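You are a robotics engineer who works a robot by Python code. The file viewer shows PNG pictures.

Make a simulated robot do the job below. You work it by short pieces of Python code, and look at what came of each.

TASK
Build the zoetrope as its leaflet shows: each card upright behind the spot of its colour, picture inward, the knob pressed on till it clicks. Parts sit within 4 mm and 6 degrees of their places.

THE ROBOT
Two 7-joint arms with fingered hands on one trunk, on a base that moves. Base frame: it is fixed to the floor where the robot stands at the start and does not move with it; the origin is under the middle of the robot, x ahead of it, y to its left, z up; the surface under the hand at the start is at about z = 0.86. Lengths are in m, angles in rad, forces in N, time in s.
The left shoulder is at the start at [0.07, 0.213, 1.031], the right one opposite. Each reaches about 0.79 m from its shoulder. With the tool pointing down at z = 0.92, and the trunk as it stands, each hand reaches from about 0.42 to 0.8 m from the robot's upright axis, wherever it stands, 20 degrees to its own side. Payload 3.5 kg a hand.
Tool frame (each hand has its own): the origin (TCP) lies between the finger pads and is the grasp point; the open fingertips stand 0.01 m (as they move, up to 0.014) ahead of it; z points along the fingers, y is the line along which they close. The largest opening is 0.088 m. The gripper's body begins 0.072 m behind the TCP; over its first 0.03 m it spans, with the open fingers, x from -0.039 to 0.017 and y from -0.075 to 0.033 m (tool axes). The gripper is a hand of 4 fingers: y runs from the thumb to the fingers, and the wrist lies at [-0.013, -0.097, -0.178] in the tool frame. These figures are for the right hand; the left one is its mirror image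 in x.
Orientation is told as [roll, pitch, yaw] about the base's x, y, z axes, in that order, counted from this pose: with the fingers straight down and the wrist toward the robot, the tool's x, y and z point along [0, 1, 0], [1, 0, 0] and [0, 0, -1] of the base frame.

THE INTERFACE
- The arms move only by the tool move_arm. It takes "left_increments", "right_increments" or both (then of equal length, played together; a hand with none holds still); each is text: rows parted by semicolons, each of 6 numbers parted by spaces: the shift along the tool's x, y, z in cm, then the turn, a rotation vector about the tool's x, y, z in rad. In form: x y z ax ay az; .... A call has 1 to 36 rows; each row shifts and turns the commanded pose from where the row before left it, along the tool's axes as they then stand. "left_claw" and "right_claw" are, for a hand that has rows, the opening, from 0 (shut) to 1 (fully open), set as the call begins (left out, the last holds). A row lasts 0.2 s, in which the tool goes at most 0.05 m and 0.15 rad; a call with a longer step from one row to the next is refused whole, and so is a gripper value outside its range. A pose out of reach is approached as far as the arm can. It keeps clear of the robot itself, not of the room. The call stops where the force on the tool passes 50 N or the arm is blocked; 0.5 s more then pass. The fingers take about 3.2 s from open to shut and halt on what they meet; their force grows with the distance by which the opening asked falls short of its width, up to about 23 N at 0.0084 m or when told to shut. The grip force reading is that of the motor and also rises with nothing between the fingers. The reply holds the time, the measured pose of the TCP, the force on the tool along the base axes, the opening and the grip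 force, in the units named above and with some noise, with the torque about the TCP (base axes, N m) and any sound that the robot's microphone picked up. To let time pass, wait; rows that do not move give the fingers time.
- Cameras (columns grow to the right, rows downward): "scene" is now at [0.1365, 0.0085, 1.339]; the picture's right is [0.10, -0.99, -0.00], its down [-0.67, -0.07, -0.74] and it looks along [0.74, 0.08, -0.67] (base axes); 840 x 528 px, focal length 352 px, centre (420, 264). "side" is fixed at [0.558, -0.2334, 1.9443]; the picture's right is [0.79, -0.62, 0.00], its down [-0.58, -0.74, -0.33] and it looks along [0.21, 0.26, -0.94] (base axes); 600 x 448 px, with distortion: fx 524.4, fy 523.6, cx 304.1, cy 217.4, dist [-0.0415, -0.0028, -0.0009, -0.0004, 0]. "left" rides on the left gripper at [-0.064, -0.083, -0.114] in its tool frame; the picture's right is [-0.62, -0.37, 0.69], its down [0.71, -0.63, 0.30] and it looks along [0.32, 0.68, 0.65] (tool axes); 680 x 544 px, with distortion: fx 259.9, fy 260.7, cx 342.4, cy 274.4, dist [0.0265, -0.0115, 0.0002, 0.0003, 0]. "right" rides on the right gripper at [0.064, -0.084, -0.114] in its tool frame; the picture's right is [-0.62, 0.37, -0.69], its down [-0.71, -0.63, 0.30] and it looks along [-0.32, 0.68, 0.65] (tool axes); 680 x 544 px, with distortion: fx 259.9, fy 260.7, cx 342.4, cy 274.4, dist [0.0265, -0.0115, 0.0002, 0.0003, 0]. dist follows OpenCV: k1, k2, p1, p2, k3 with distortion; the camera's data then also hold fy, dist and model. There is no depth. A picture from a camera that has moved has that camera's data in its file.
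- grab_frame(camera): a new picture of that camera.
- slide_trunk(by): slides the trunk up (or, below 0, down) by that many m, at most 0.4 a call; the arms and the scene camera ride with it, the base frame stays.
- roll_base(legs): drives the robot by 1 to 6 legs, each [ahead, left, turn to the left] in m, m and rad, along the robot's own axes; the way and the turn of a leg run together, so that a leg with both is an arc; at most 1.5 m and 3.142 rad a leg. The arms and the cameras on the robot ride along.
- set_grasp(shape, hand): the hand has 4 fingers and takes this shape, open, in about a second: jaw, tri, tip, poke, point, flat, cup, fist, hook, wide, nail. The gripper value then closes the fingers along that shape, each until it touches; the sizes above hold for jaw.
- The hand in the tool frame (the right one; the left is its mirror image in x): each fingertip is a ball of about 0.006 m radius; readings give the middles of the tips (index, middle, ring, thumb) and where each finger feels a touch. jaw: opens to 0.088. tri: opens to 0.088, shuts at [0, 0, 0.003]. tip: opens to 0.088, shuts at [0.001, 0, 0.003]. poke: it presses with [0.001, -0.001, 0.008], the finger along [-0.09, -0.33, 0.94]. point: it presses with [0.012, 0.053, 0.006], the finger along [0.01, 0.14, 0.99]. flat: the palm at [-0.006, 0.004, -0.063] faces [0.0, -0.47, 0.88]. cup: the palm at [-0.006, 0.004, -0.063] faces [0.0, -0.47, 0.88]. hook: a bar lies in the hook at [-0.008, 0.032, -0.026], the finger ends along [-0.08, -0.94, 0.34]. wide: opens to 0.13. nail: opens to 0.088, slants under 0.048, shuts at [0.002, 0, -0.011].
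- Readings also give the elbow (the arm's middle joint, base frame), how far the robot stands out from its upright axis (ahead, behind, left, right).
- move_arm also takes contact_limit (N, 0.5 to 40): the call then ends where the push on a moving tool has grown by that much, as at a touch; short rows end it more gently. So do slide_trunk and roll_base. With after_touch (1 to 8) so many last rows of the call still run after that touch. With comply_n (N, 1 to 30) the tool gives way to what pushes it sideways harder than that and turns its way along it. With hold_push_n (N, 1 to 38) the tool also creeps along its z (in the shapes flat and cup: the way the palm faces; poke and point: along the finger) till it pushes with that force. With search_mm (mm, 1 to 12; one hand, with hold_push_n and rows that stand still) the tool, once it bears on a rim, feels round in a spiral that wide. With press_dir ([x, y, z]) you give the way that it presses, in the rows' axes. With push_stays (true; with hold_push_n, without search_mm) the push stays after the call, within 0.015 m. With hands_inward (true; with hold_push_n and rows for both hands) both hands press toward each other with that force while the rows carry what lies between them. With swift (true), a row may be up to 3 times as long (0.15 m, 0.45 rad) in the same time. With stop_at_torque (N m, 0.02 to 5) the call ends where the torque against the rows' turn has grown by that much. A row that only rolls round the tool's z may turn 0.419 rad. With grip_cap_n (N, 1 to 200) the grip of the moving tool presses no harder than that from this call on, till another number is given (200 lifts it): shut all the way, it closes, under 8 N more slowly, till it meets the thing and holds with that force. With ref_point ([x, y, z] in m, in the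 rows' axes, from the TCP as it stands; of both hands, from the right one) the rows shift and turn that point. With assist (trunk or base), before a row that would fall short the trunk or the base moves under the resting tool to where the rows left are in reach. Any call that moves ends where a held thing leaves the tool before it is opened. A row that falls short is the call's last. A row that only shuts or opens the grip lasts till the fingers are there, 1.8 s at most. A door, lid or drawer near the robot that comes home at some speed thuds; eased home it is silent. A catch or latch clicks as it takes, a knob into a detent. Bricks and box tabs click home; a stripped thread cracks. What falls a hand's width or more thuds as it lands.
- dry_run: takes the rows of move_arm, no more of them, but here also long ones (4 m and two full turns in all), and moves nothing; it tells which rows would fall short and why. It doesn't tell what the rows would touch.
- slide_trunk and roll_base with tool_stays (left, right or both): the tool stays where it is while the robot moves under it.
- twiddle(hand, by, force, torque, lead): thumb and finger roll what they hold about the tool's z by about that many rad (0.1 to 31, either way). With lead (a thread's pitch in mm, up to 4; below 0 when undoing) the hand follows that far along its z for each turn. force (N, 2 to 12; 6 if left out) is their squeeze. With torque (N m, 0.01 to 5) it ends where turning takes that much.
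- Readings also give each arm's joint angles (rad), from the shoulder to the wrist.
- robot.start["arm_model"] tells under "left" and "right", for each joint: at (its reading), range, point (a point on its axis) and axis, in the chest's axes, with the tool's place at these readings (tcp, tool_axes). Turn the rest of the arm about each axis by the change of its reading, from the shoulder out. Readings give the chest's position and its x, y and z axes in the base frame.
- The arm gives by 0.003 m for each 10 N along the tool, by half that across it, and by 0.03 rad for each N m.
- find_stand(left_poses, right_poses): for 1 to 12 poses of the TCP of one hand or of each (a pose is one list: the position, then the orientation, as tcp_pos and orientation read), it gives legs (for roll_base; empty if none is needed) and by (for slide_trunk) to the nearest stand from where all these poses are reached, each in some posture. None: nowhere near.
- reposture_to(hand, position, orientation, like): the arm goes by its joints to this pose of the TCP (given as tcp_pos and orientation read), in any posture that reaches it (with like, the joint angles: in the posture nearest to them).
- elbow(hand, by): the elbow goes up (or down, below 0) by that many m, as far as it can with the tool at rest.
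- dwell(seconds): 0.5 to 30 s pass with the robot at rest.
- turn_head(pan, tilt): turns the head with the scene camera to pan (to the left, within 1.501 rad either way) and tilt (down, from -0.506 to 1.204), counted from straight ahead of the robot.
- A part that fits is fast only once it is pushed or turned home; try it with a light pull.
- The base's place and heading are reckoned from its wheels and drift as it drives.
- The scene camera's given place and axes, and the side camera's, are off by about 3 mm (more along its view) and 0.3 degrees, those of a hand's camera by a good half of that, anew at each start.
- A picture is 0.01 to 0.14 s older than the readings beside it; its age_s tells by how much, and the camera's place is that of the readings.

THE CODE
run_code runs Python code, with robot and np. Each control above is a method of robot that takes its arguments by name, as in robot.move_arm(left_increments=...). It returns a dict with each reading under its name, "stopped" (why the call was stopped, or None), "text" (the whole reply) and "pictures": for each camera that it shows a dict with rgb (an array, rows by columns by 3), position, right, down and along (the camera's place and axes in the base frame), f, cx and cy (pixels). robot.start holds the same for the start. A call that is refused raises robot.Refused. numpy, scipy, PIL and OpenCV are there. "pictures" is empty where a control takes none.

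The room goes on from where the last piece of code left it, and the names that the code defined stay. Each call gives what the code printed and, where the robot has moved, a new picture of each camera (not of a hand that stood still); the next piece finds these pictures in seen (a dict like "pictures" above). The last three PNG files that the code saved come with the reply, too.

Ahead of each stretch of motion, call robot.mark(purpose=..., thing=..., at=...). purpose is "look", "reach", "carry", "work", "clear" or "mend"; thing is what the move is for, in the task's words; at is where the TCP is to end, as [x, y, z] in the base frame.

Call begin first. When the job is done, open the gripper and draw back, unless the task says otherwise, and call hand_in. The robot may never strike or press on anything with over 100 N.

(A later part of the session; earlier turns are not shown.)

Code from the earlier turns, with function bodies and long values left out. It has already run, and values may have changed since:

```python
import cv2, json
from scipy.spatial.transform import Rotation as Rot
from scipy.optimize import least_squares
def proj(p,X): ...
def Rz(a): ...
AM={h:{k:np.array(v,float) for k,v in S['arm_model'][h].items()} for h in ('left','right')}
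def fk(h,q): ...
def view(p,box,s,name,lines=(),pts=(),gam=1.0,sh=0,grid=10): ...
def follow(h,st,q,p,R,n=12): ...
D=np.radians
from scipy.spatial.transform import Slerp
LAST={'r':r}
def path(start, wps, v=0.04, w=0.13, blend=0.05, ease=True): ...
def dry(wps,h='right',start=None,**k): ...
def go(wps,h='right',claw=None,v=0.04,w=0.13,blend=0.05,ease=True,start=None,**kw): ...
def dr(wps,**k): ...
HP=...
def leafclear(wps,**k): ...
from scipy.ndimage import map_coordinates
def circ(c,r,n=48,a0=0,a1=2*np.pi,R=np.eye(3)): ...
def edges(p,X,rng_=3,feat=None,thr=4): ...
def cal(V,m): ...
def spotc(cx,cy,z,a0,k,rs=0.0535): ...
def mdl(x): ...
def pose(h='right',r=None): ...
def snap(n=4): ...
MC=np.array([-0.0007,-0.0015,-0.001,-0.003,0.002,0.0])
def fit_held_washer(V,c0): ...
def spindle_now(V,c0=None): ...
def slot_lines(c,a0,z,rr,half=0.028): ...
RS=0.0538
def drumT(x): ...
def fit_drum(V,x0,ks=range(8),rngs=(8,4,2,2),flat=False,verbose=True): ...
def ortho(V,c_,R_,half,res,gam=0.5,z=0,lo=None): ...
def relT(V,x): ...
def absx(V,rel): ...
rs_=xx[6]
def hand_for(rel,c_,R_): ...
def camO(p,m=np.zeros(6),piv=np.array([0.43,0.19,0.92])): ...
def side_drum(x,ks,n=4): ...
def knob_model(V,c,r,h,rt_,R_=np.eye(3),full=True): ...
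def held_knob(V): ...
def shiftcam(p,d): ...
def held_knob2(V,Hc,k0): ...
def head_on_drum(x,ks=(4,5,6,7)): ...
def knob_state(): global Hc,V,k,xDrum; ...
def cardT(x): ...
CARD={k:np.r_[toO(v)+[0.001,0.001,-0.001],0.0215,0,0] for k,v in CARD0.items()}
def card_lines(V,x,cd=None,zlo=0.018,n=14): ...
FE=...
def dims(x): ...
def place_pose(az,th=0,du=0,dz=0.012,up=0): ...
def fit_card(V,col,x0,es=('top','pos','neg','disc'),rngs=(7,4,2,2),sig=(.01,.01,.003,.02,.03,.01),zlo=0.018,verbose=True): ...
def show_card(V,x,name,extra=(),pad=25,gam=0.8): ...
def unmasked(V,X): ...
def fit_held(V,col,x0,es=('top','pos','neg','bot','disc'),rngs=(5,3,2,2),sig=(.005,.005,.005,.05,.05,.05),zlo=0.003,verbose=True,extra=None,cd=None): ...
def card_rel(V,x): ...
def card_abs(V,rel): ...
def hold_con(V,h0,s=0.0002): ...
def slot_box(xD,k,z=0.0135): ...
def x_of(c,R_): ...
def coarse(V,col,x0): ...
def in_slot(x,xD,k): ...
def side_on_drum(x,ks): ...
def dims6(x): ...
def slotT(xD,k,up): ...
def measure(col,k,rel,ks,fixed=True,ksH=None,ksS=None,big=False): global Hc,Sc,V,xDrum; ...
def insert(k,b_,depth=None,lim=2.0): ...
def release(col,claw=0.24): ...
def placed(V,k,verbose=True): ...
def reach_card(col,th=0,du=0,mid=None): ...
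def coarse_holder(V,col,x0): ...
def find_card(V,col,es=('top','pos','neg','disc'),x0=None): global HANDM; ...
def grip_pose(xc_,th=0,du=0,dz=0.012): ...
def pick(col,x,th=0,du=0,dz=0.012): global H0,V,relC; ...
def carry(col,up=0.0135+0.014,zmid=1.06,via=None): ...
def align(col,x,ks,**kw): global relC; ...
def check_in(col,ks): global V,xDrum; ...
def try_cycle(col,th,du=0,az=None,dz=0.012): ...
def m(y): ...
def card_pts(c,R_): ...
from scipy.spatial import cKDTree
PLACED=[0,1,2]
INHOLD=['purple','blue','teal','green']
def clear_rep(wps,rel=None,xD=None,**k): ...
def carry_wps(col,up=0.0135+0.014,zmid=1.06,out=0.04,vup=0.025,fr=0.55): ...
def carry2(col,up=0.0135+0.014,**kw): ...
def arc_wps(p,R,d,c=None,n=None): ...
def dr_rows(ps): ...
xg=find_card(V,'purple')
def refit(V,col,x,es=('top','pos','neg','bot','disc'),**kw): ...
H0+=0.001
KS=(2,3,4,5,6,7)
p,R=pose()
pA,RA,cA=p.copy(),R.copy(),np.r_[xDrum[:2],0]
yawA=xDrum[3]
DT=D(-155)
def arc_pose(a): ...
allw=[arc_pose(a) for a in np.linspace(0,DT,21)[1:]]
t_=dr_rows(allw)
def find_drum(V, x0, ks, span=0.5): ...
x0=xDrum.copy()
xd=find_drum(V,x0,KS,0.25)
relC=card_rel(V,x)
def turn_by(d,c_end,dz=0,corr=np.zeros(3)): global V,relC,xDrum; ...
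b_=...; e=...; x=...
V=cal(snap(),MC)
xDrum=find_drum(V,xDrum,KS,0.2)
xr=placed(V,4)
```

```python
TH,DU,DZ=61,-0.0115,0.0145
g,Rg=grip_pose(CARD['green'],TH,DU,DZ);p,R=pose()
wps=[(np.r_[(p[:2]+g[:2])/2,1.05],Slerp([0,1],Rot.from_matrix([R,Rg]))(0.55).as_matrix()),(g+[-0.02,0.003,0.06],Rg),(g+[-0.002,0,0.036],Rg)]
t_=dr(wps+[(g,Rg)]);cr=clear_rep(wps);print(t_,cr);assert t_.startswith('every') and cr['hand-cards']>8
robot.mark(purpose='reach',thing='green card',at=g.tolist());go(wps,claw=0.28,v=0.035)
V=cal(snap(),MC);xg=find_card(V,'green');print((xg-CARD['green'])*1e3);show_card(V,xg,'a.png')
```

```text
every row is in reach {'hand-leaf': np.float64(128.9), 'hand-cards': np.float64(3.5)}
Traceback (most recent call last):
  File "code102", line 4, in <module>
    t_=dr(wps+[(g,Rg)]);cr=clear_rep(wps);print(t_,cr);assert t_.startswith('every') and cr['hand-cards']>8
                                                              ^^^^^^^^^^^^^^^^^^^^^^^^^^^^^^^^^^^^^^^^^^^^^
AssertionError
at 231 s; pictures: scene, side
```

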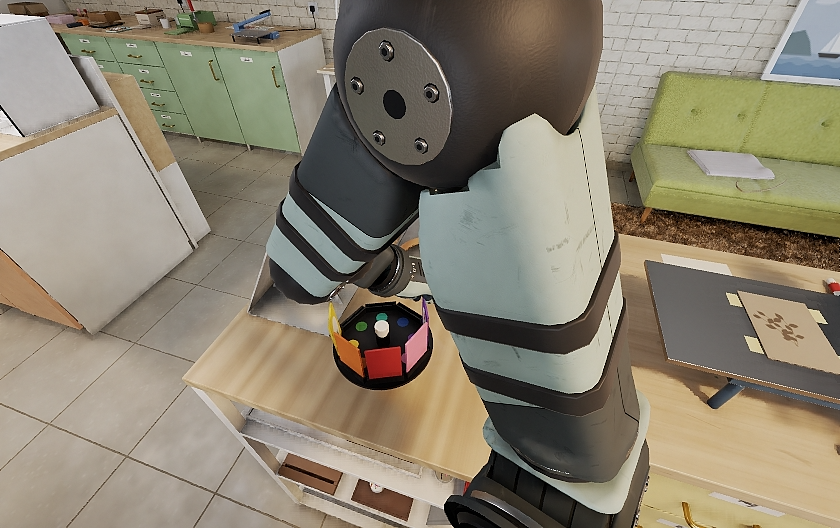

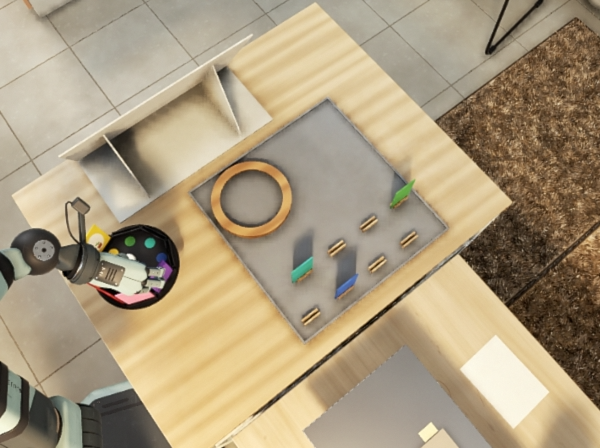

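```python
T=cKDTree(np.vstack([card_pts(*slotT(xDrum,j,0)) for j in PLACED]+[card_pts(*cardT(CARD[c])) for c in INHOLD]))
def worst(wps,**k):
    ps=path(pose(),wps,0.004,0.03,**k);d_=np.array([T.query(p+HP@R.T)[0] for p,R in ps])
    for j in np.argsort(d_.min(0))[:4]: print('  ',HP[j],(d_[:,j].min()*1e3).round(1),ps[d_[:,j].argmin()][0])
worst(wps)
wps=[(p+[0.05,-0.012,0.022],R)]+wps;worst(wps);print(dr(wps+[(g,Rg)]))
print(LAST['r']['text'][:1500])
```

```text
[-0.039 -0.057  0.012] 3.5 [0.5292 0.1005 1.0441]
   [-0.039  0.     0.012] 4.4 [ 0.9391 -0.0124  0.9832]
   [0.02  0.    0.012] 22.2 [0.4567 0.1203 1.0416]
   [ 0.02  -0.057  0.012] 41.1 [0.4909 0.111  1.0427]
   [-0.039  0.     0.012] 4.4 [ 0.9391 -0.0124  0.9832]
   [-0.039 -0.057  0.012] 17.2 [0.5341 0.1005 1.0609]
   [0.02  0.    0.012] 22.8 [0.4566 0.1204 1.0422]
   [ 0.02  -0.057  0.012] 48.2 [0.4812 0.1145 1.053 ]
every row is in reach
time_s: 231.1
left_tcp_pos: [-0.061, 0.5044, 1.2957]
left_orientation: [0.001, 0.002, 1.222]
left_force: [0.0, 0.1, -1.0]
left_torque: [0.01, -0.02, 0.03]
left_finger_gap: 0.0876
left_grasp_force: 0.0
left_shape: jaw
left_fingertips: [[-0.0043, 0.0494, 0.0024], [0.0095, 0.0495, 0.0035], [0.023, 0.0504, 0.0003], [-0.0005, -0.0505, 0.0015]]
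left_joint angles: [2.965, 0.342, 0.496, 1.346, 0.967, -0.84, -0.695]
left_elbow: [-0.2294, 0.1767, 1.4187]
right_tcp_pos: [0.455, 0.1208, 1.0415]
right_orientation: [0.304, -0.07, -1.092]
right_force: [-0.4, -0.1, 1.6]
right_torque: [0.03, 0.0, 0.0]
right_finger_gap: 0.0208
right_grasp_force: 0.1
right_shape: tri
right_fingertips: [[0.0076, 0.0151, 0.0034], [-0.0081, 0.0169, 0.0027], [-0.0209, -0.0056, -0.0473], [-0.0004, -0.0181, 0.0039]]
right_joint angles: [2.854, -0.07, 0.082, 2.325, 0.878, -0.714, 1.963]
right_elbow: [0.2434, 0.0462, 1.4149]
right joints allow a turn about the tool's z of: [1.571, -0.349]
trunk travel left (down, up): [-0.705, 0.135]
robot x, y, heading: [0.003, -0.0591, 1.221]
stands out: [0.571, 0.265, 0.372, 0.396]
chest position: [0.0036, -0.0554, 1.1422]
chest axes: [[0.3425, 0.9395, -0.0023], [-0.9395, 0.3425, -0.0003], [0.0005, 0.0023, 1.0]]
head pan, tilt: [-0.901, 0.75]
at 231 s; pictures: scene, side
```

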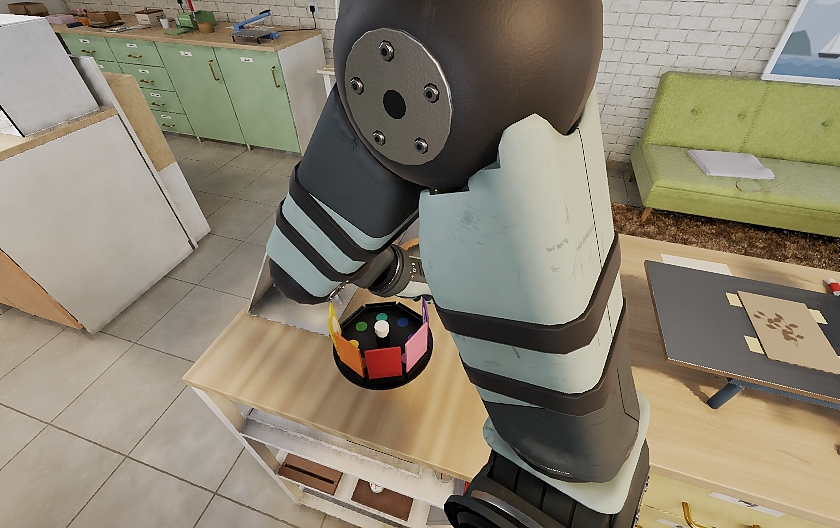

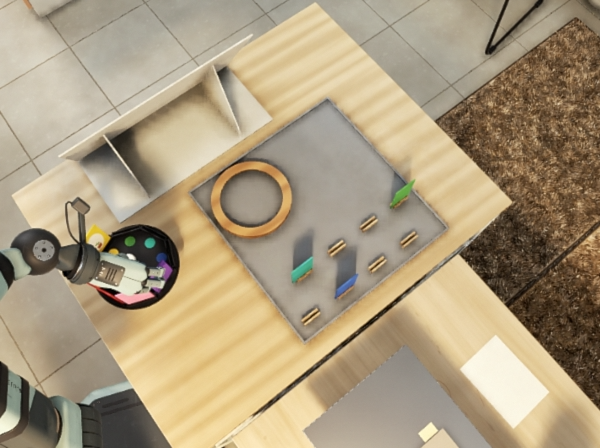

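```python
robot.mark(purpose='reach',thing='green card',at=g.tolist());go(wps,claw=0.28,v=0.035)
V=cal(snap(),MC);xg=find_card(V,'green');print((xg-CARD['green'])*1e3);show_card(V,xg,'a.png')
```

```text
stop: None | t 235.8 pos [0.9374, -0.0132, 0.9789] ori [1.065, -0.015, -1.586] F [1.2, -0.3, -0.2] gap 0.0242 grip 0.1 q [1.501, 0.784, -0.536, 0.368, 0.679, -0.62, 2.012]
    right joints allow a turn about the tool's z of: [0.349, -4.014]
    rows 17 err mm [-4.4 -0.3 -0.7] deg [ 0.25 -0.   -0.1 ]
card [ 0.9556 -0.0065  0.956   0.0066 -0.     -0.0007] res 0.26 {'top': 7, 'pos': 30, 'neg': 10, 'disc': 23}
[ -2.0825   2.0363  -0.0291 -14.891   -0.0388  -0.6988]
at 236 s; pictures: scene, right, side, a.png
```

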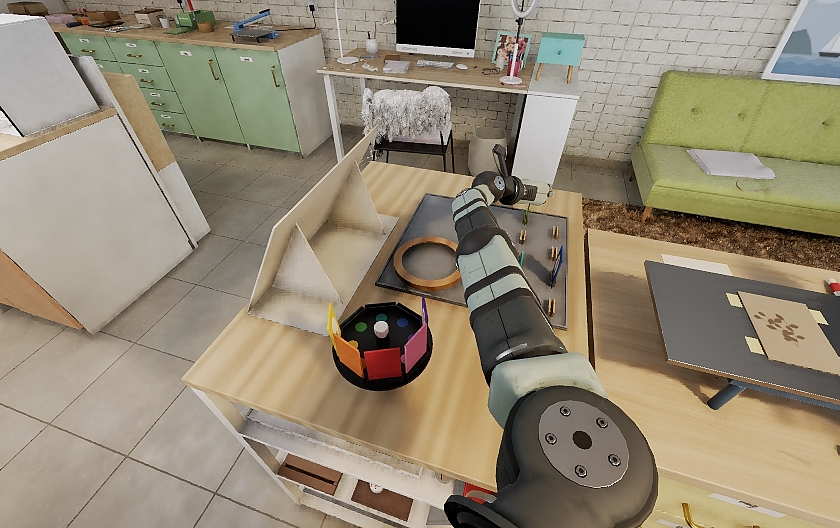

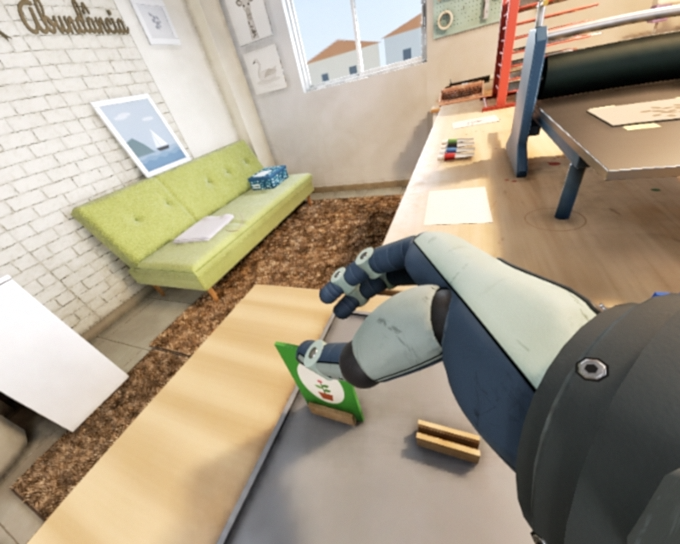

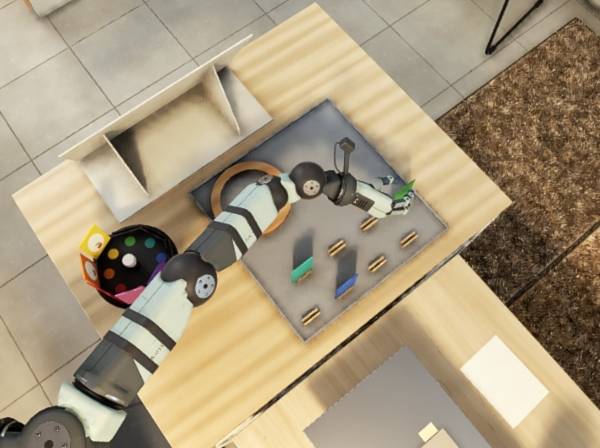

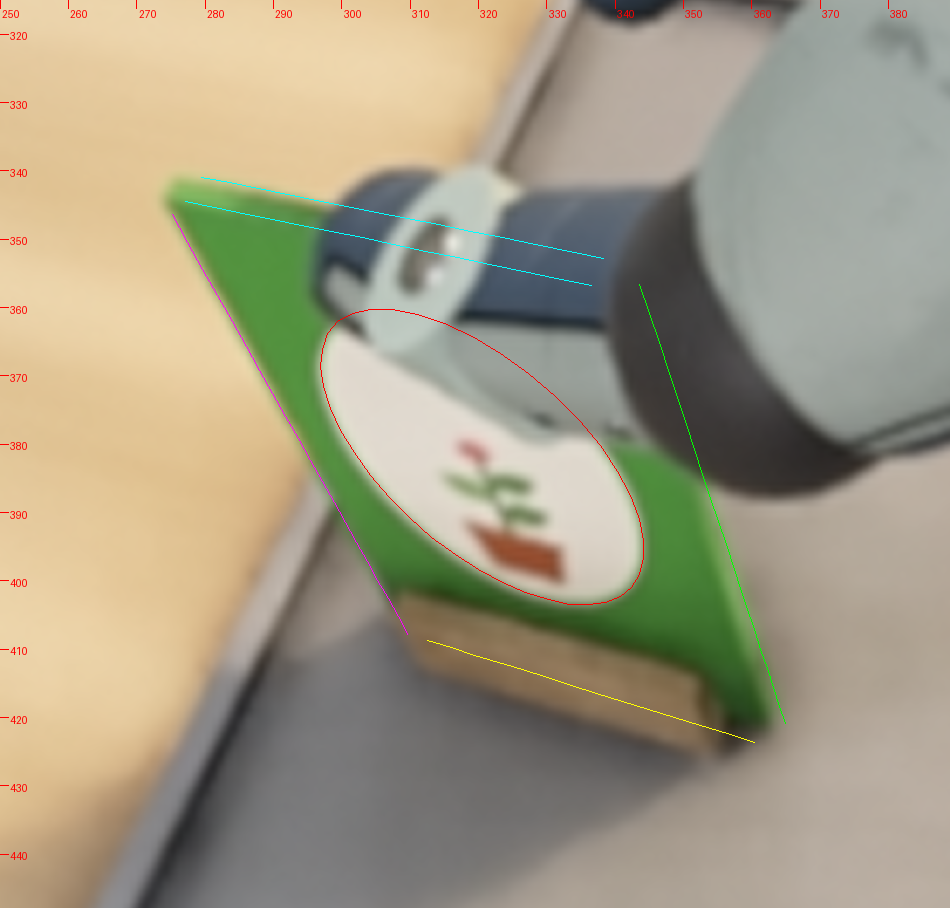

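```python
r=LAST['r'];print(r['right_elbow'],r['chest position'],AM['right']['range'])
xg[3]=0.0215;xg[4]=-0.003;xg[5]=0
for th,du in ((61,-0.0115),(63,-0.013),(65,-0.014)):
    g,Rg=grip_pose(xg,th,du,DZ);print(g,dr([(g+[0,0,0.02],Rg),(g,Rg)]))
def arm_pts(r=None,h='right'):
    r=r or LAST['r'];P,Rr,pts,axs=fk(h,np.array(r[h+'_joint angles']));A=np.array(r['chest axes']).T
    return np.array(r['chest position'])+pts@A.T
AP=arm_pts();print(AP)
def seg(a,b,n=20): return np.linspace(a,b,n)
for dz in (0,-0.036,-0.07):
    S=np.vstack([seg(AP[1]+[0,0,dz],AP[3]+[0,0,(dz-0.036)/2]),seg(AP[3]+[0,0,(dz-0.036)/2],AP[5]+[0,0,-0.036])]);d_=T.query(S)[0];print(dz,d_[:20].min(),d_[20:].min())
```

```text
[0.498, 0.0442, 1.1051] [0.0048, -0.0561, 1.1434] [[-1.1519  2.9671]
 [-0.4014  2.5656]
 [-2.5656  2.5656]
 [ 0.0349  2.5133]
 [-1.4661  1.4661]
 [-2.0071  2.0071]
 [-3.002   3.002 ]]
[ 0.9417 -0.0109  0.9435] every row is in reach
[ 0.9402 -0.0109  0.9435] every row is in reach
[ 0.9391 -0.011   0.9434] every row is in reach
[[ 0.1646 -0.0425  1.1433]
 [ 0.228  -0.0656  1.1432]
 [ 0.3081 -0.0282  1.1388]
 [ 0.5007  0.0439  1.1043]
 [ 0.7076  0.1082  1.0494]
 [ 0.7762  0.0861  1.055 ]
 [ 0.8141  0.0521  1.0341]]
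0 0.11746328531639452 0.11703613793637259
-0.036 0.10741254987495084 0.10741254987495084
-0.07 0.09890865150559437 0.09998926545659964
at 236 s; pictures: scene, side
```

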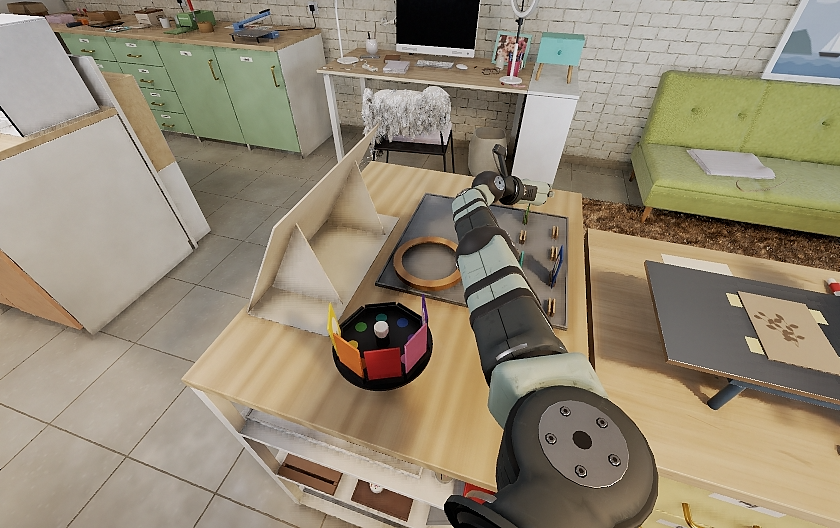

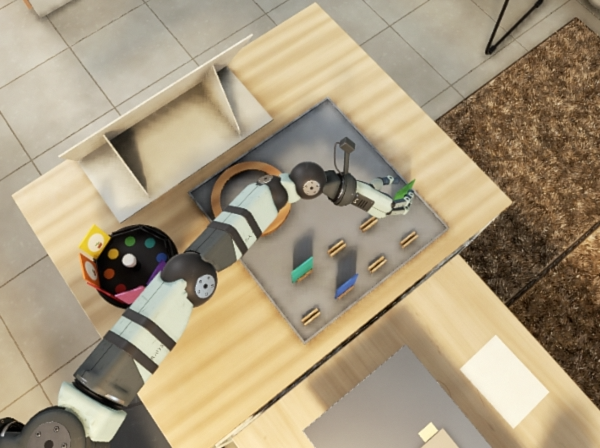

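```python
x=pick('green',xg,62,du=-0.012,dz=0.014)
```

```text
stop: None | t 237.4 pos [0.9432, -0.0109, 0.9441] ori [1.082, -0.023, -1.587] F [0.1, 0.0, 0.5] gap 0.0208 grip 0.0 q [1.306, 0.805, -0.763, 0.244, 0.372, -0.798, 2.429]
    right joints allow a turn about the tool's z of: [0.175, -3.84]
    rows 6 err mm [2.  0.  0.1] deg [-0.07  0.03 -0.14]
card [ 0.955  -0.0054  0.9559  0.008  -0.0017  0.0001] res 0.17 {'top': 22, 'pos': 30, 'neg': 0, 'disc': 13}
pinch point on card [ -9.4181  -1.3177 -13.8841]
stop: None | t 239.3 pos [0.9433, -0.0108, 0.9453] ori [1.08, -0.021, -1.587] F [-0.7, -0.3, 0.2] gap 0.0018 grip 7.1 q [1.312, 0.801, -0.752, 0.251, 0.387, -0.791, 2.41]
    right_mean force: [0.13, -0.03, -0.07]
    right_touch: [[0.0063, 0.0007, 0.0015], [-0.0074, 0.001, 0.0032], -, [0.0003, -0.0022, 0.0012]]
    right joints allow a turn about the tool's z of: [0.175, -3.84]
stop: None | t 240.9 pos [0.943, -0.0113, 0.9791] ori [1.082, -0.027, -1.588] F [-0.6, -0.1, 0.9] gap 0.0018 grip 7.6 q [1.489, 0.754, -0.759, 0.426, 0.475, -0.691, 2.269]
    right_touch: [[0.0066, 0.0014, 0.0034], [-0.0068, -0.0005, 0.0029], -, [0.0, -0.0018, 0.0015]]
    right joints allow a turn about the tool's z of: [0.175, -3.84]
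    rows 5 err mm [-0.2 -0.5  0. ] deg [-0.23  0.   -0.06]
card [ 0.954  -0.0072  0.9906  0.0062  0.0351 -0.0574] res 0.18 {'top': 18, 'pos': 30, 'neg': 13, 'bot': 24, 'disc': 29}
[ 0.0154 -0.004   0.0042]
at 241 s; pictures: scene, right, side, a.png
```

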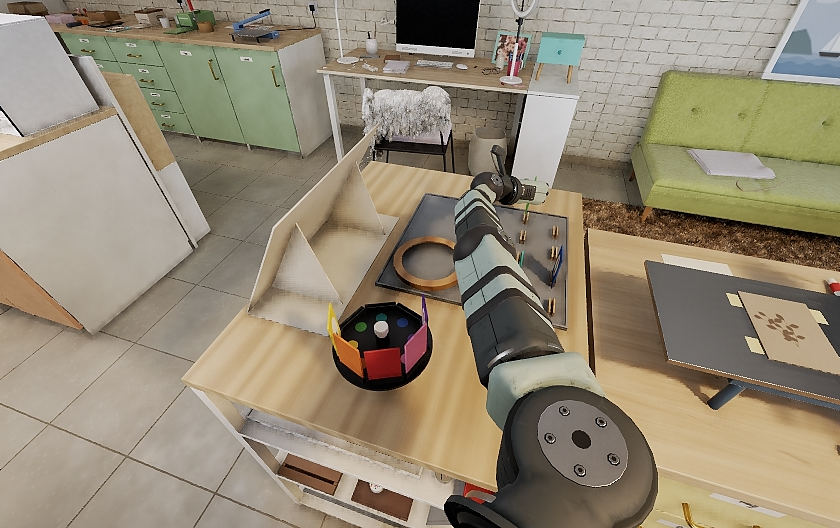

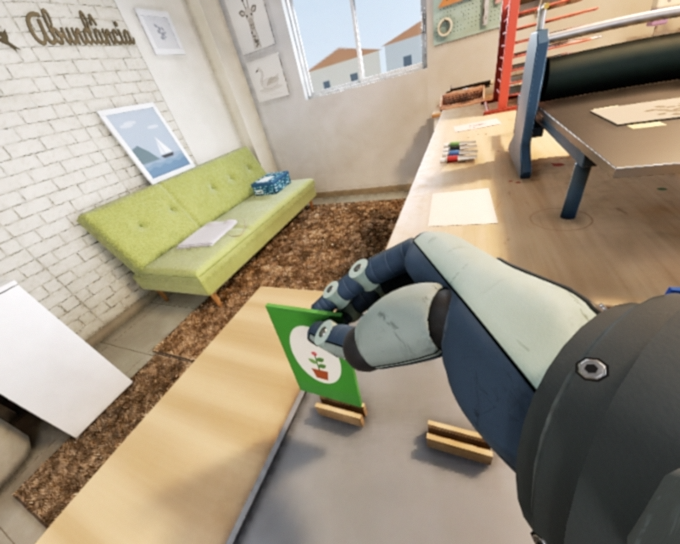

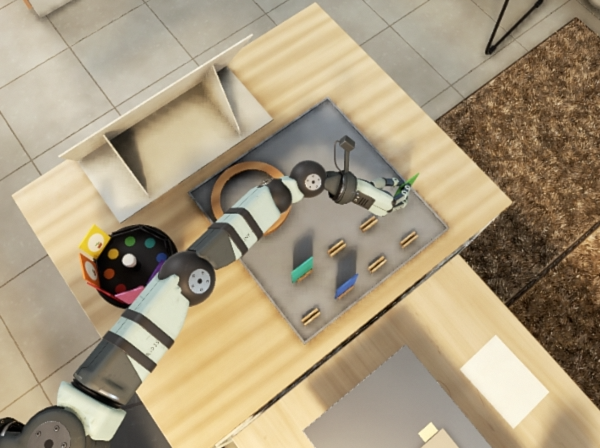

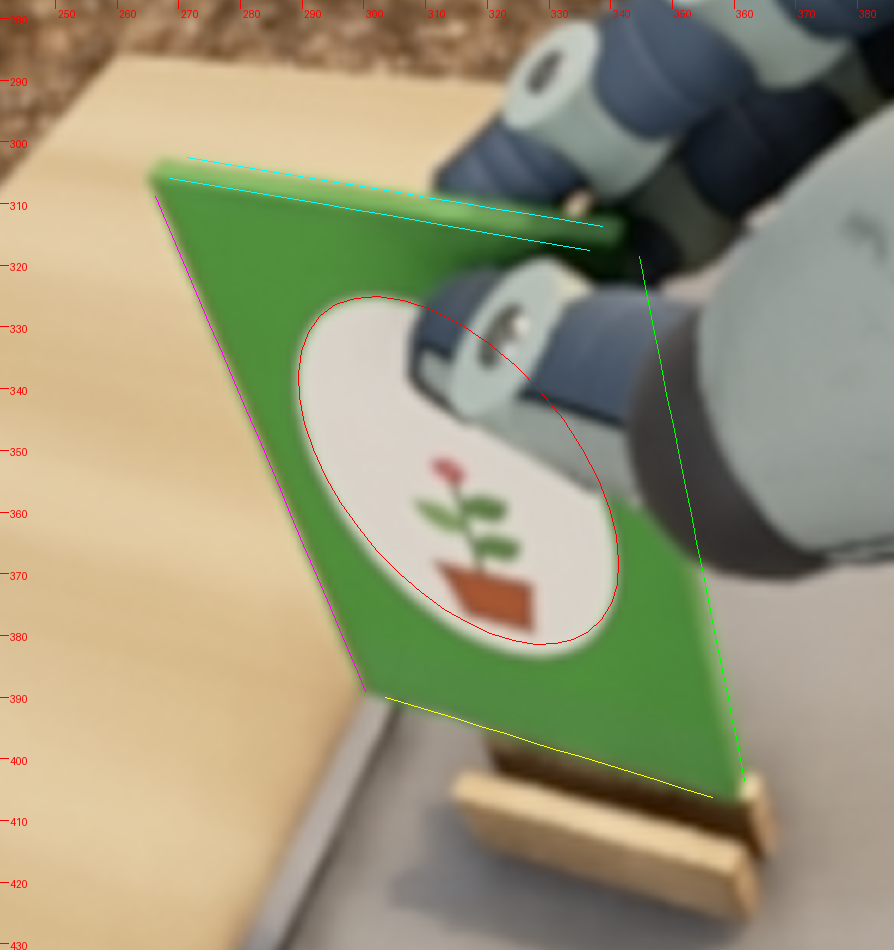

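```python
INHOLD.remove('green')
T=cKDTree(np.vstack([card_pts(*slotT(xDrum,j,0)) for j in PLACED]+[card_pts(*cardT(CARD[c])) for c in INHOLD]))
xDrum[:3]=[0.423,0.1905,0.9248]
wps=carry_wps('green',out=0.012,vup=0.03,zmid=1.065);wps[0]=(wps[0][0]+[-0.015,0,0],wps[0][1])
tg,Rt=wps[-1];wps[2]=(wps[2][0]+0.02*np.array([np.cos(D(-19)),np.sin(D(-19)),0]),Rt)
print(clear_rep(wps,relC,blend=0.03));worst(wps+[(tg-[0,0,0.0275],Rt)],blend=0.03)
print(dry(wps+[(tg-[0,0,0.0275],Rt)])['text'][:600])
r=LAST['r'];st=np.array([r['chest position'][0],r['chest position'][1],1.221,r['chest position'][2]]);q=np.array(r['right_joint angles'])
for p_,R_ in path(pose(),wps+[(tg-[0,0,0.0275],Rt)],0.035,0.13,0.03)[1::2]:
    q,e_,em=follow('right',st,q,p_,R_,4);P,Rr,pts,axs=fk('right',q);A=pts@Rz(st[2]).T+st[[0,1,3]]
    print(p_,q.round(2),'%.4f'%e_,[round(T.query(seg(A[i],A[j]))[0].min(),3) for i,j in ((1,3),(3,4),(4,6))],A[3].round(2))
```

```text
{'hand-leaf': np.float64(52.6), 'hand-cards': np.float64(38.4), 'card-cards': np.float64(10.1), 'card-leaf': np.float64(104.1)}
   [0.02  0.    0.012] 25.7 [0.4598 0.2608 1.0041]
   [ 0.02  -0.057  0.012] 53.0 [0.4598 0.2608 1.0087]
   [-0.039 -0.057 -0.05 ] 53.2 [0.4598 0.2608 1.0127]
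   [-0.039  0.     0.012] 56.3 [0.4598 0.2608 1.0056]
every row is in reach
right fingertips at the last pose, as now bent (base frame): [[0.455, 0.267, 1.008], [0.462, 0.264, 0.995], [0.512, 0.236, 1.013], [0.455, 0.254, 1.001]]
[ 0.9274 -0.0087  1.0237] [ 1.75  0.66 -0.77  0.71  0.58 -0.54  2.13] 0.0000 [np.float64(0.159), np.float64(0.154), np.float64(0.161)] [0.49 0.07 1.16]
[0.8983 0.0035 1.0636] [ 2.02  0.51 -0.85  1.1   0.55 -0.32  2.11] 0.0000 [np.float64(0.207), np.float64(0.196), np.float64(0.181)] [0.46 0.09 1.24]
[0.8662 0.0242 1.065 ] [ 2.19  0.39 -0.92  1.48  0.37  0.05  2.09] 0.0000 [np.float64(0.233), np.float64(0.205), np.float64(0.17)] [0.43 0.1  1.28]
[0.8311 0.0471 1.065 ] [ 2.22  0.28 -1.05  1.73  0.1   0.36  2.01] 0.0000 [np.float64(0.241), np.float64(0.206), np.float64(0.165)] [0.41 0.11 1.3 ]
[0.7961 0.0699 1.065 ] [ 2.21  0.23 -1.2   1.88 -0.28  0.61  1.8 ] 0.0000 [np.float64(0.241), np.float64(0.22), np.float64(0.163)] [0.4  0.12 1.3 ]
[0.7611 0.0928 1.065 ] [ 2.24  0.28 -1.32  1.93 -0.75  0.75  1.37] 0.0000 [np.float64(0.246), np.float64(0.248), np.float64(0.163)] [0.41 0.1  1.31]
[0.7261 0.1156 1.065 ] [ 2.48  0.44 -1.29  1.94 -1.02  0.62  0.81] 0.0000 [np.float64(0.266), np.float64(0.26), np.float64(0.165)] [0.43 0.03 1.34]
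[0.6875 0.1401 1.0647] [ 2.66  0.56 -1.25  1.93 -1.13  0.4   0.48] 0.0000 [np.float64(0.274), np.float64(0.252), np.float64(0.168)] [ 0.44 -0.02  1.35]
[0.6424 0.1677 1.0641] [ 2.7   0.61 -1.21  1.91 -1.23  0.21  0.3 ] 0.0000 [np.float64(0.275), np.float64(0.241), np.float64(0.173)] [ 0.44 -0.03  1.34]
[0.5974 0.1953 1.0634] [ 2.77  0.66 -1.1   1.88 -1.21  0.    0.18] 0.0000 [np.float64(0.275), np.float64(0.227), np.float64(0.181)] [ 0.45 -0.05  1.34]
[0.5523 0.2229 1.0627] [ 2.75  0.69 -0.97  1.83 -1.21 -0.18  0.11] 0.0000 [np.float64(0.274), np.float64(0.214), np.float64(0.161)] [ 0.46 -0.05  1.33]
[0.5073 0.2505 1.062 ] [ 2.73  0.75 -0.76  1.76 -1.14 -0.38  0.06] 0.0000 [np.float64(0.272), np.float64(0.207), np.float64(0.145)] [ 0.47 -0.05  1.32]
[0.4681 0.2625 1.0423] [ 2.66  0.77 -0.63  1.79 -1.09 -0.44 -0.03] 0.0002 [np.float64(0.269), np.float64(0.185), np.float64(0.116)] [ 0.47 -0.03  1.31]
[0.4598 0.2608 1.0041] [ 2.58  0.84 -0.57  1.82 -1.02 -0.41 -0.16] 0.0002 [np.float64(0.264), np.float64(0.161), np.float64(0.086)] [ 0.49 -0.03  1.29]
at 241 s; pictures: scene, side
```

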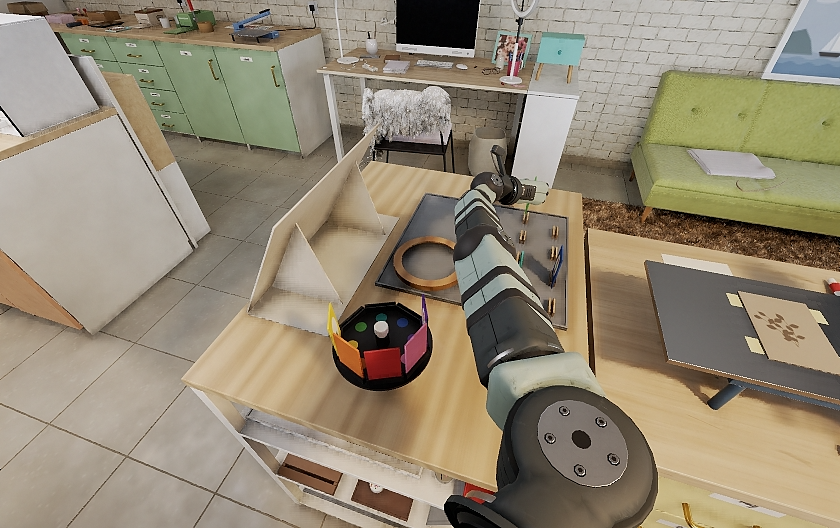

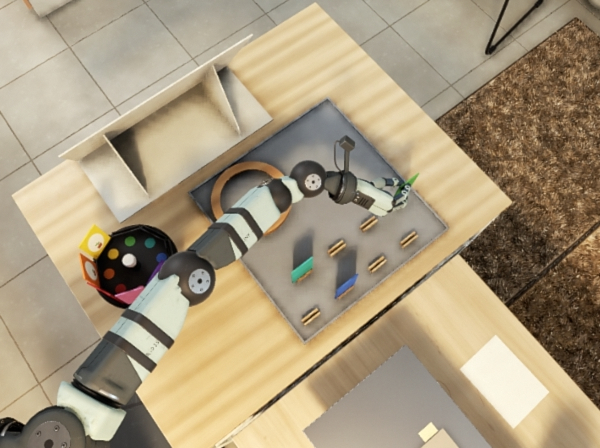

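```python
go(wps,v=0.035,blend=0.03)
AP=arm_pts();print([round(T.query(seg(AP[i],AP[j]))[0].min(),3) for i,j in ((1,3),(3,4),(4,5),(5,6))])
KS=(5,6,7,0,1,2)
x,b_,e=measure('green',7,relC,KS,big=True)
```

```text
stop: None | t 247.3 pos [0.4608, 0.2611, 1.0301] ori [1.023, -0.067, 1.221] F [-0.1, 1.8, -0.7] gap 0.0015 grip 7.0 q [2.573, 0.712, -0.684, 1.81, -1.213, -0.367, -0.051]
    right_touch: [[0.008, 0.0025, 0.0027], [-0.0068, -0.0005, 0.0031], -, [-0.0012, -0.0018, 0.0023]]
    right joints allow a turn about the tool's z of: [3.142, -0.873]
    rows 27 err mm [ 1.   0.3 -1.5] deg [ 0.15 -0.2   0.25]
[np.float64(0.264), np.float64(0.179), np.float64(0.135), np.float64(0.102)]
fit [0.4239 0.1909 0.9241 2.0247 0.0077 0.0104] med res 0.07 px, n 96
card [0.4477 0.2607 1.0406 2.8262 0.0171 0.0187] res 0.23 {'top': 18, 'pos': 30, 'neg': 13, 'bot': 24, 'disc': 30}
   bottom: radial -1.6 tang -1.2 height 26.2 mm; yaw 0.9 lean 1.2 turn 1.8 deg
   bottom: radial -0.4 tang -0.3 height 23.8 mm; yaw 1.9 lean 2.0 turn 2.4 deg
at 247 s; pictures: scene, right, side, a.png
```

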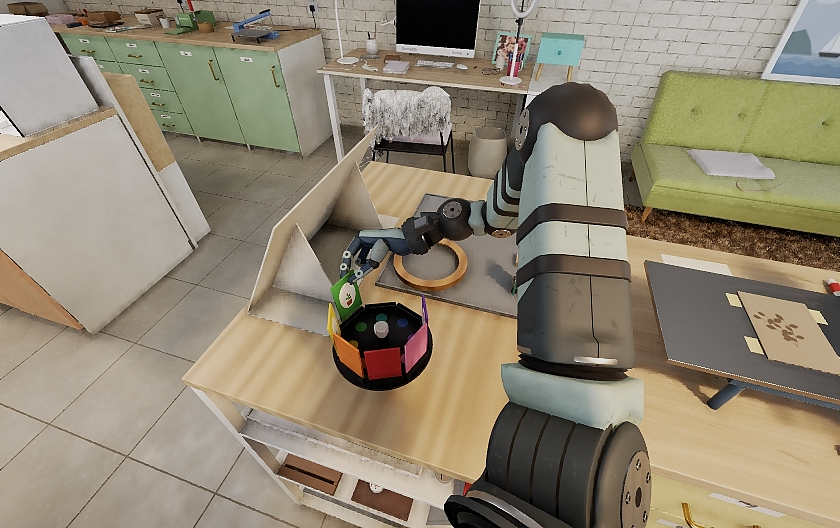

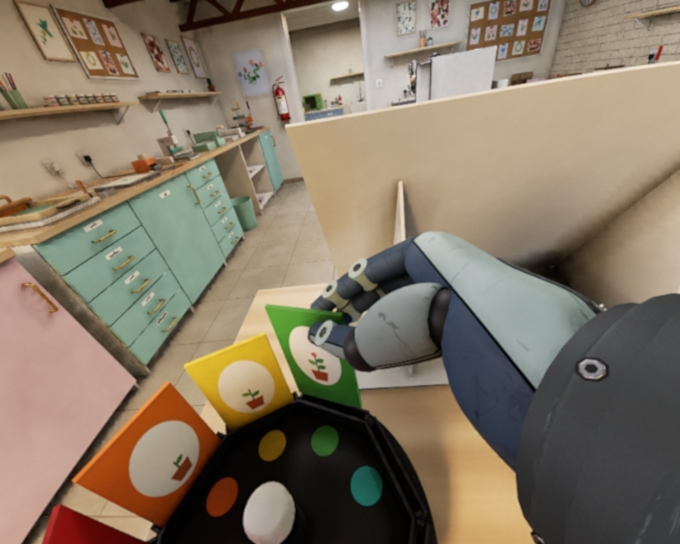

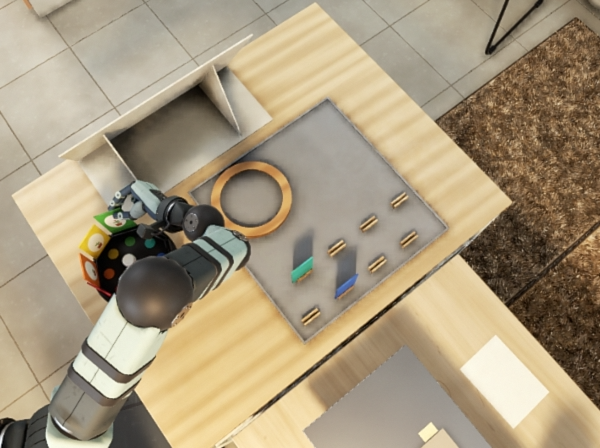

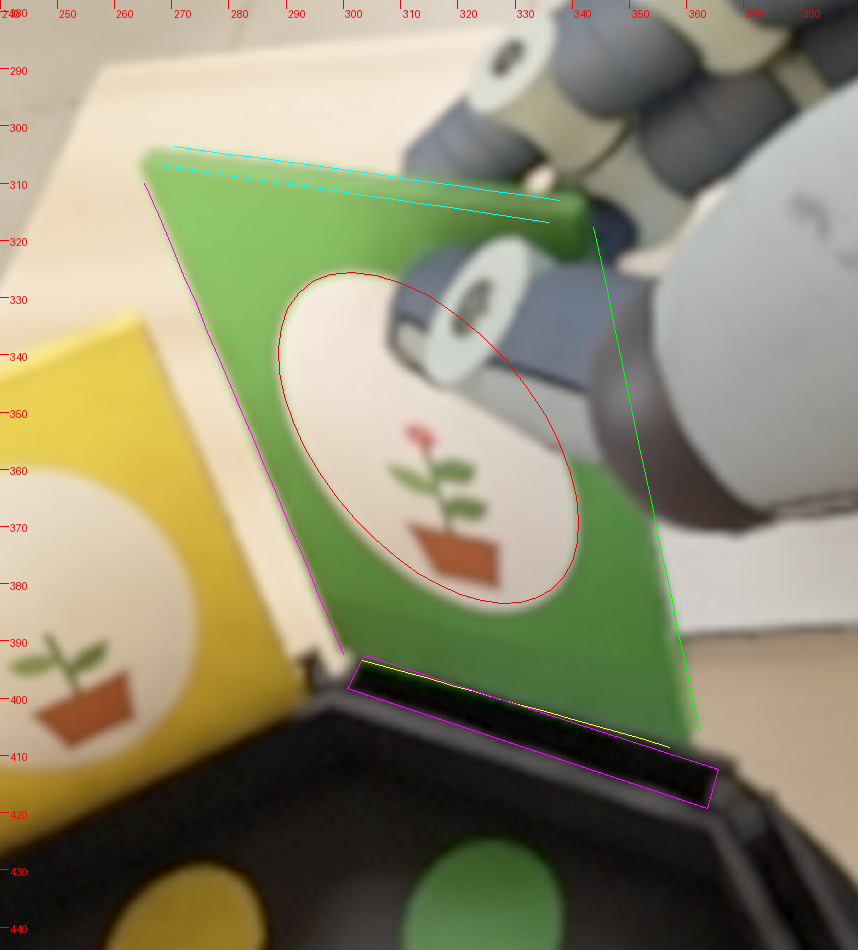

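```python
Hc=head_on_drum(xDrum,(5,6,7));Sc=side_on_drum(xDrum,(6,7,0,1))
def joint_card(col,x0,cams,sig=(.005,.005,.003,.05,.05,.05)):
    x=x0.copy()
    for rg in (3,2,2):
        E=[]
        for C_,es,wt in cams:
            L=card_lines(C_,x,None,0.003,24)
            for e_ in es:
                pt,n,ok=edges(C_,L[e_],rg,None if e_=='disc' else FE[col]);E.append((C_,e_,pt,n,ok&(unmasked(C_,L[e_]) if C_ is V else True),wt))
        def f(x):
            o=np.concatenate([wt*((proj(C_,card_lines(C_,x,None,0.003,24)[e_])-pt)*n).sum(1)[ok] for C_,e_,pt,n,ok,wt in E]);fs=0.8
            return np.r_[np.sign(o)*fs*np.sqrt(np.log1p((o/fs)**2)),0.5*(x-x0)/np.array(sig)]
        x=least_squares(f,x,x_scale=[.001]*3+[.01]*3).x
    return x
xj=joint_card('green',x,[(V,('top','pos','neg','bot','disc'),1),(Hc,('pos','bot','neg','disc'),1.5),(Sc,('pos','bot','disc'),1.5)])
in_slot(xj,xDrum,7);c,R_=cardT(xj);print((c-V['pose'][0])@R_[:,2],H0)
for C_,nm,s_ in ((Hc,'b.png',32),(Sc,'c.png',25)):
    L=list(card_lines(C_,xj,None,0).values())[:5]+[slot_box(xDrum,7)];u=proj(C_,np.vstack(L)).mean(0).astype(int);view(C_,(u[0]-s_,u[1]-s_,u[0]+s_,u[1]+s_),360/s_,nm,lines=L,gam=0.7)
```

```text
fit [ 0.0009 -0.0018] med res 0.11 px, n 48
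fit [ 0.001  -0.0017] med res 0.10 px, n 64
   bottom: radial -0.3 tang -0.5 height 23.8 mm; yaw 1.6 lean 1.9 turn 2.8 deg
0.008479065902467185 0.010856577545340314
at 247 s; pictures: b.png, c.png
```

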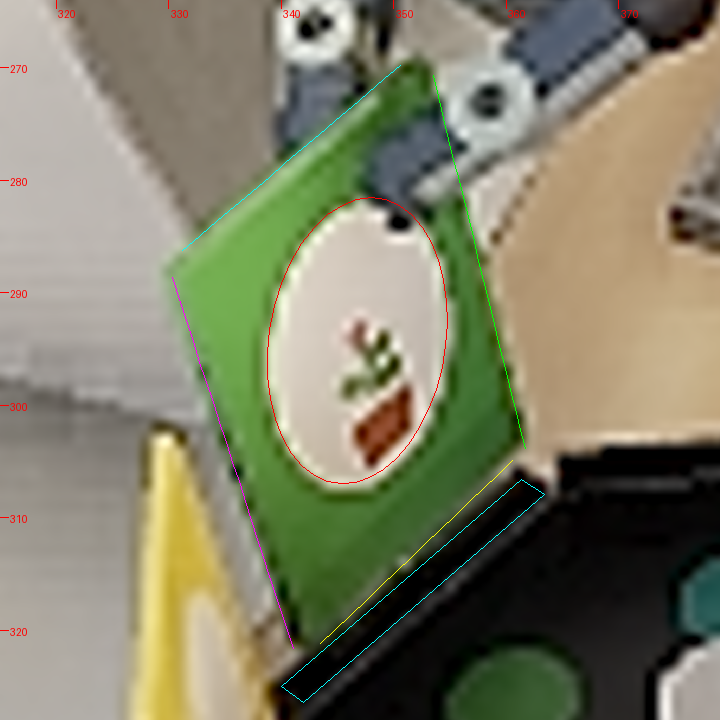

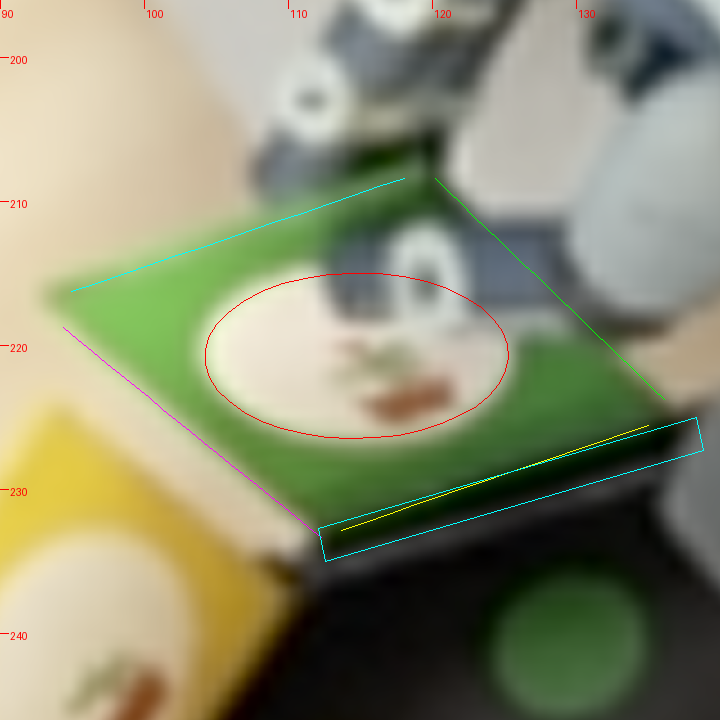

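```python
H0=0.009
x,b_,e=align('green',xj,KS)
assert np.abs(b_[:2]).max()<0.0025 and np.abs(e).max()<0.028
r=insert(7,b_)
x,b_,e=check_in('green',KS)
```

```text
stop: None | t 248.6 pos [0.4601, 0.2563, 1.0245] ori [1.061, -0.096, 1.188] F [-0.2, 0.6, 0.9] gap 0.0015 grip 7.4 q [2.559, 0.757, -0.684, 1.831, -1.23, -0.337, -0.091]
    right_touch: [[0.0086, 0.0016, 0.0032], [-0.0073, 0.0004, 0.0023], -, [-0.0014, -0.0015, 0.0016]]
    right joints allow a turn about the tool's z of: [3.142, -0.873]
    rows 4 err mm [-2.1 -1.9  1.4] deg [ 0.08 -0.03 -0.11]
fit [0.423  0.1899 0.925  2.0241 0.0088 0.0078] med res 0.06 px, n 96
card [ 0.4464  0.2581  1.0336  2.8078 -0.0029 -0.0074] res 0.12 {'top': 18, 'pos': 30, 'neg': 13, 'bot': 24, 'disc': 30}
   bottom: radial -1.6 tang 1.0 height 18.1 mm; yaw -0.1 lean 0.2 turn 0.2 deg
   bottom: radial -1.5 tang 1.1 height 17.9 mm; yaw -0.0 lean 0.2 turn 0.2 deg
stop: None | t 251.3 pos [0.4619, 0.2591, 1.0056] ori [1.061, -0.094, 1.189] F [-0.3, -0.4, -0.1] gap 0.0 grip 7.3 q [2.496, 0.792, -0.642, 1.805, -1.222, -0.328, -0.12]
    right_touch: [[0.0079, 0.0016, 0.0031], [-0.0066, 0.0006, 0.0035], -, [0.0005, -0.0015, 0.0031]]
    right joints allow a turn about the tool's z of: [3.316, -0.873]
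    rows 11 err mm [0.3 1.6 0.2] deg [-0.11  0.04  0.06]
fit [0.423  0.1909 0.925  2.0242 0.0063 0.0088] med res 0.07 px, n 96
if rigid:
   bottom: radial 0.5 tang -0.3 height -0.5 mm; yaw -0.0 lean 0.1 turn 0.2 deg
card [0.4472 0.2623 1.0142 2.786  0.0288 0.0144] res 0.11 {'top': 18, 'pos': 30, 'neg': 10, 'disc': 30}
   bottom: radial -1.2 tang -0.8 height -0.9 mm; yaw -1.4 lean 1.8 turn 1.4 deg
at 251 s; pictures: scene, right, side, a.png
```

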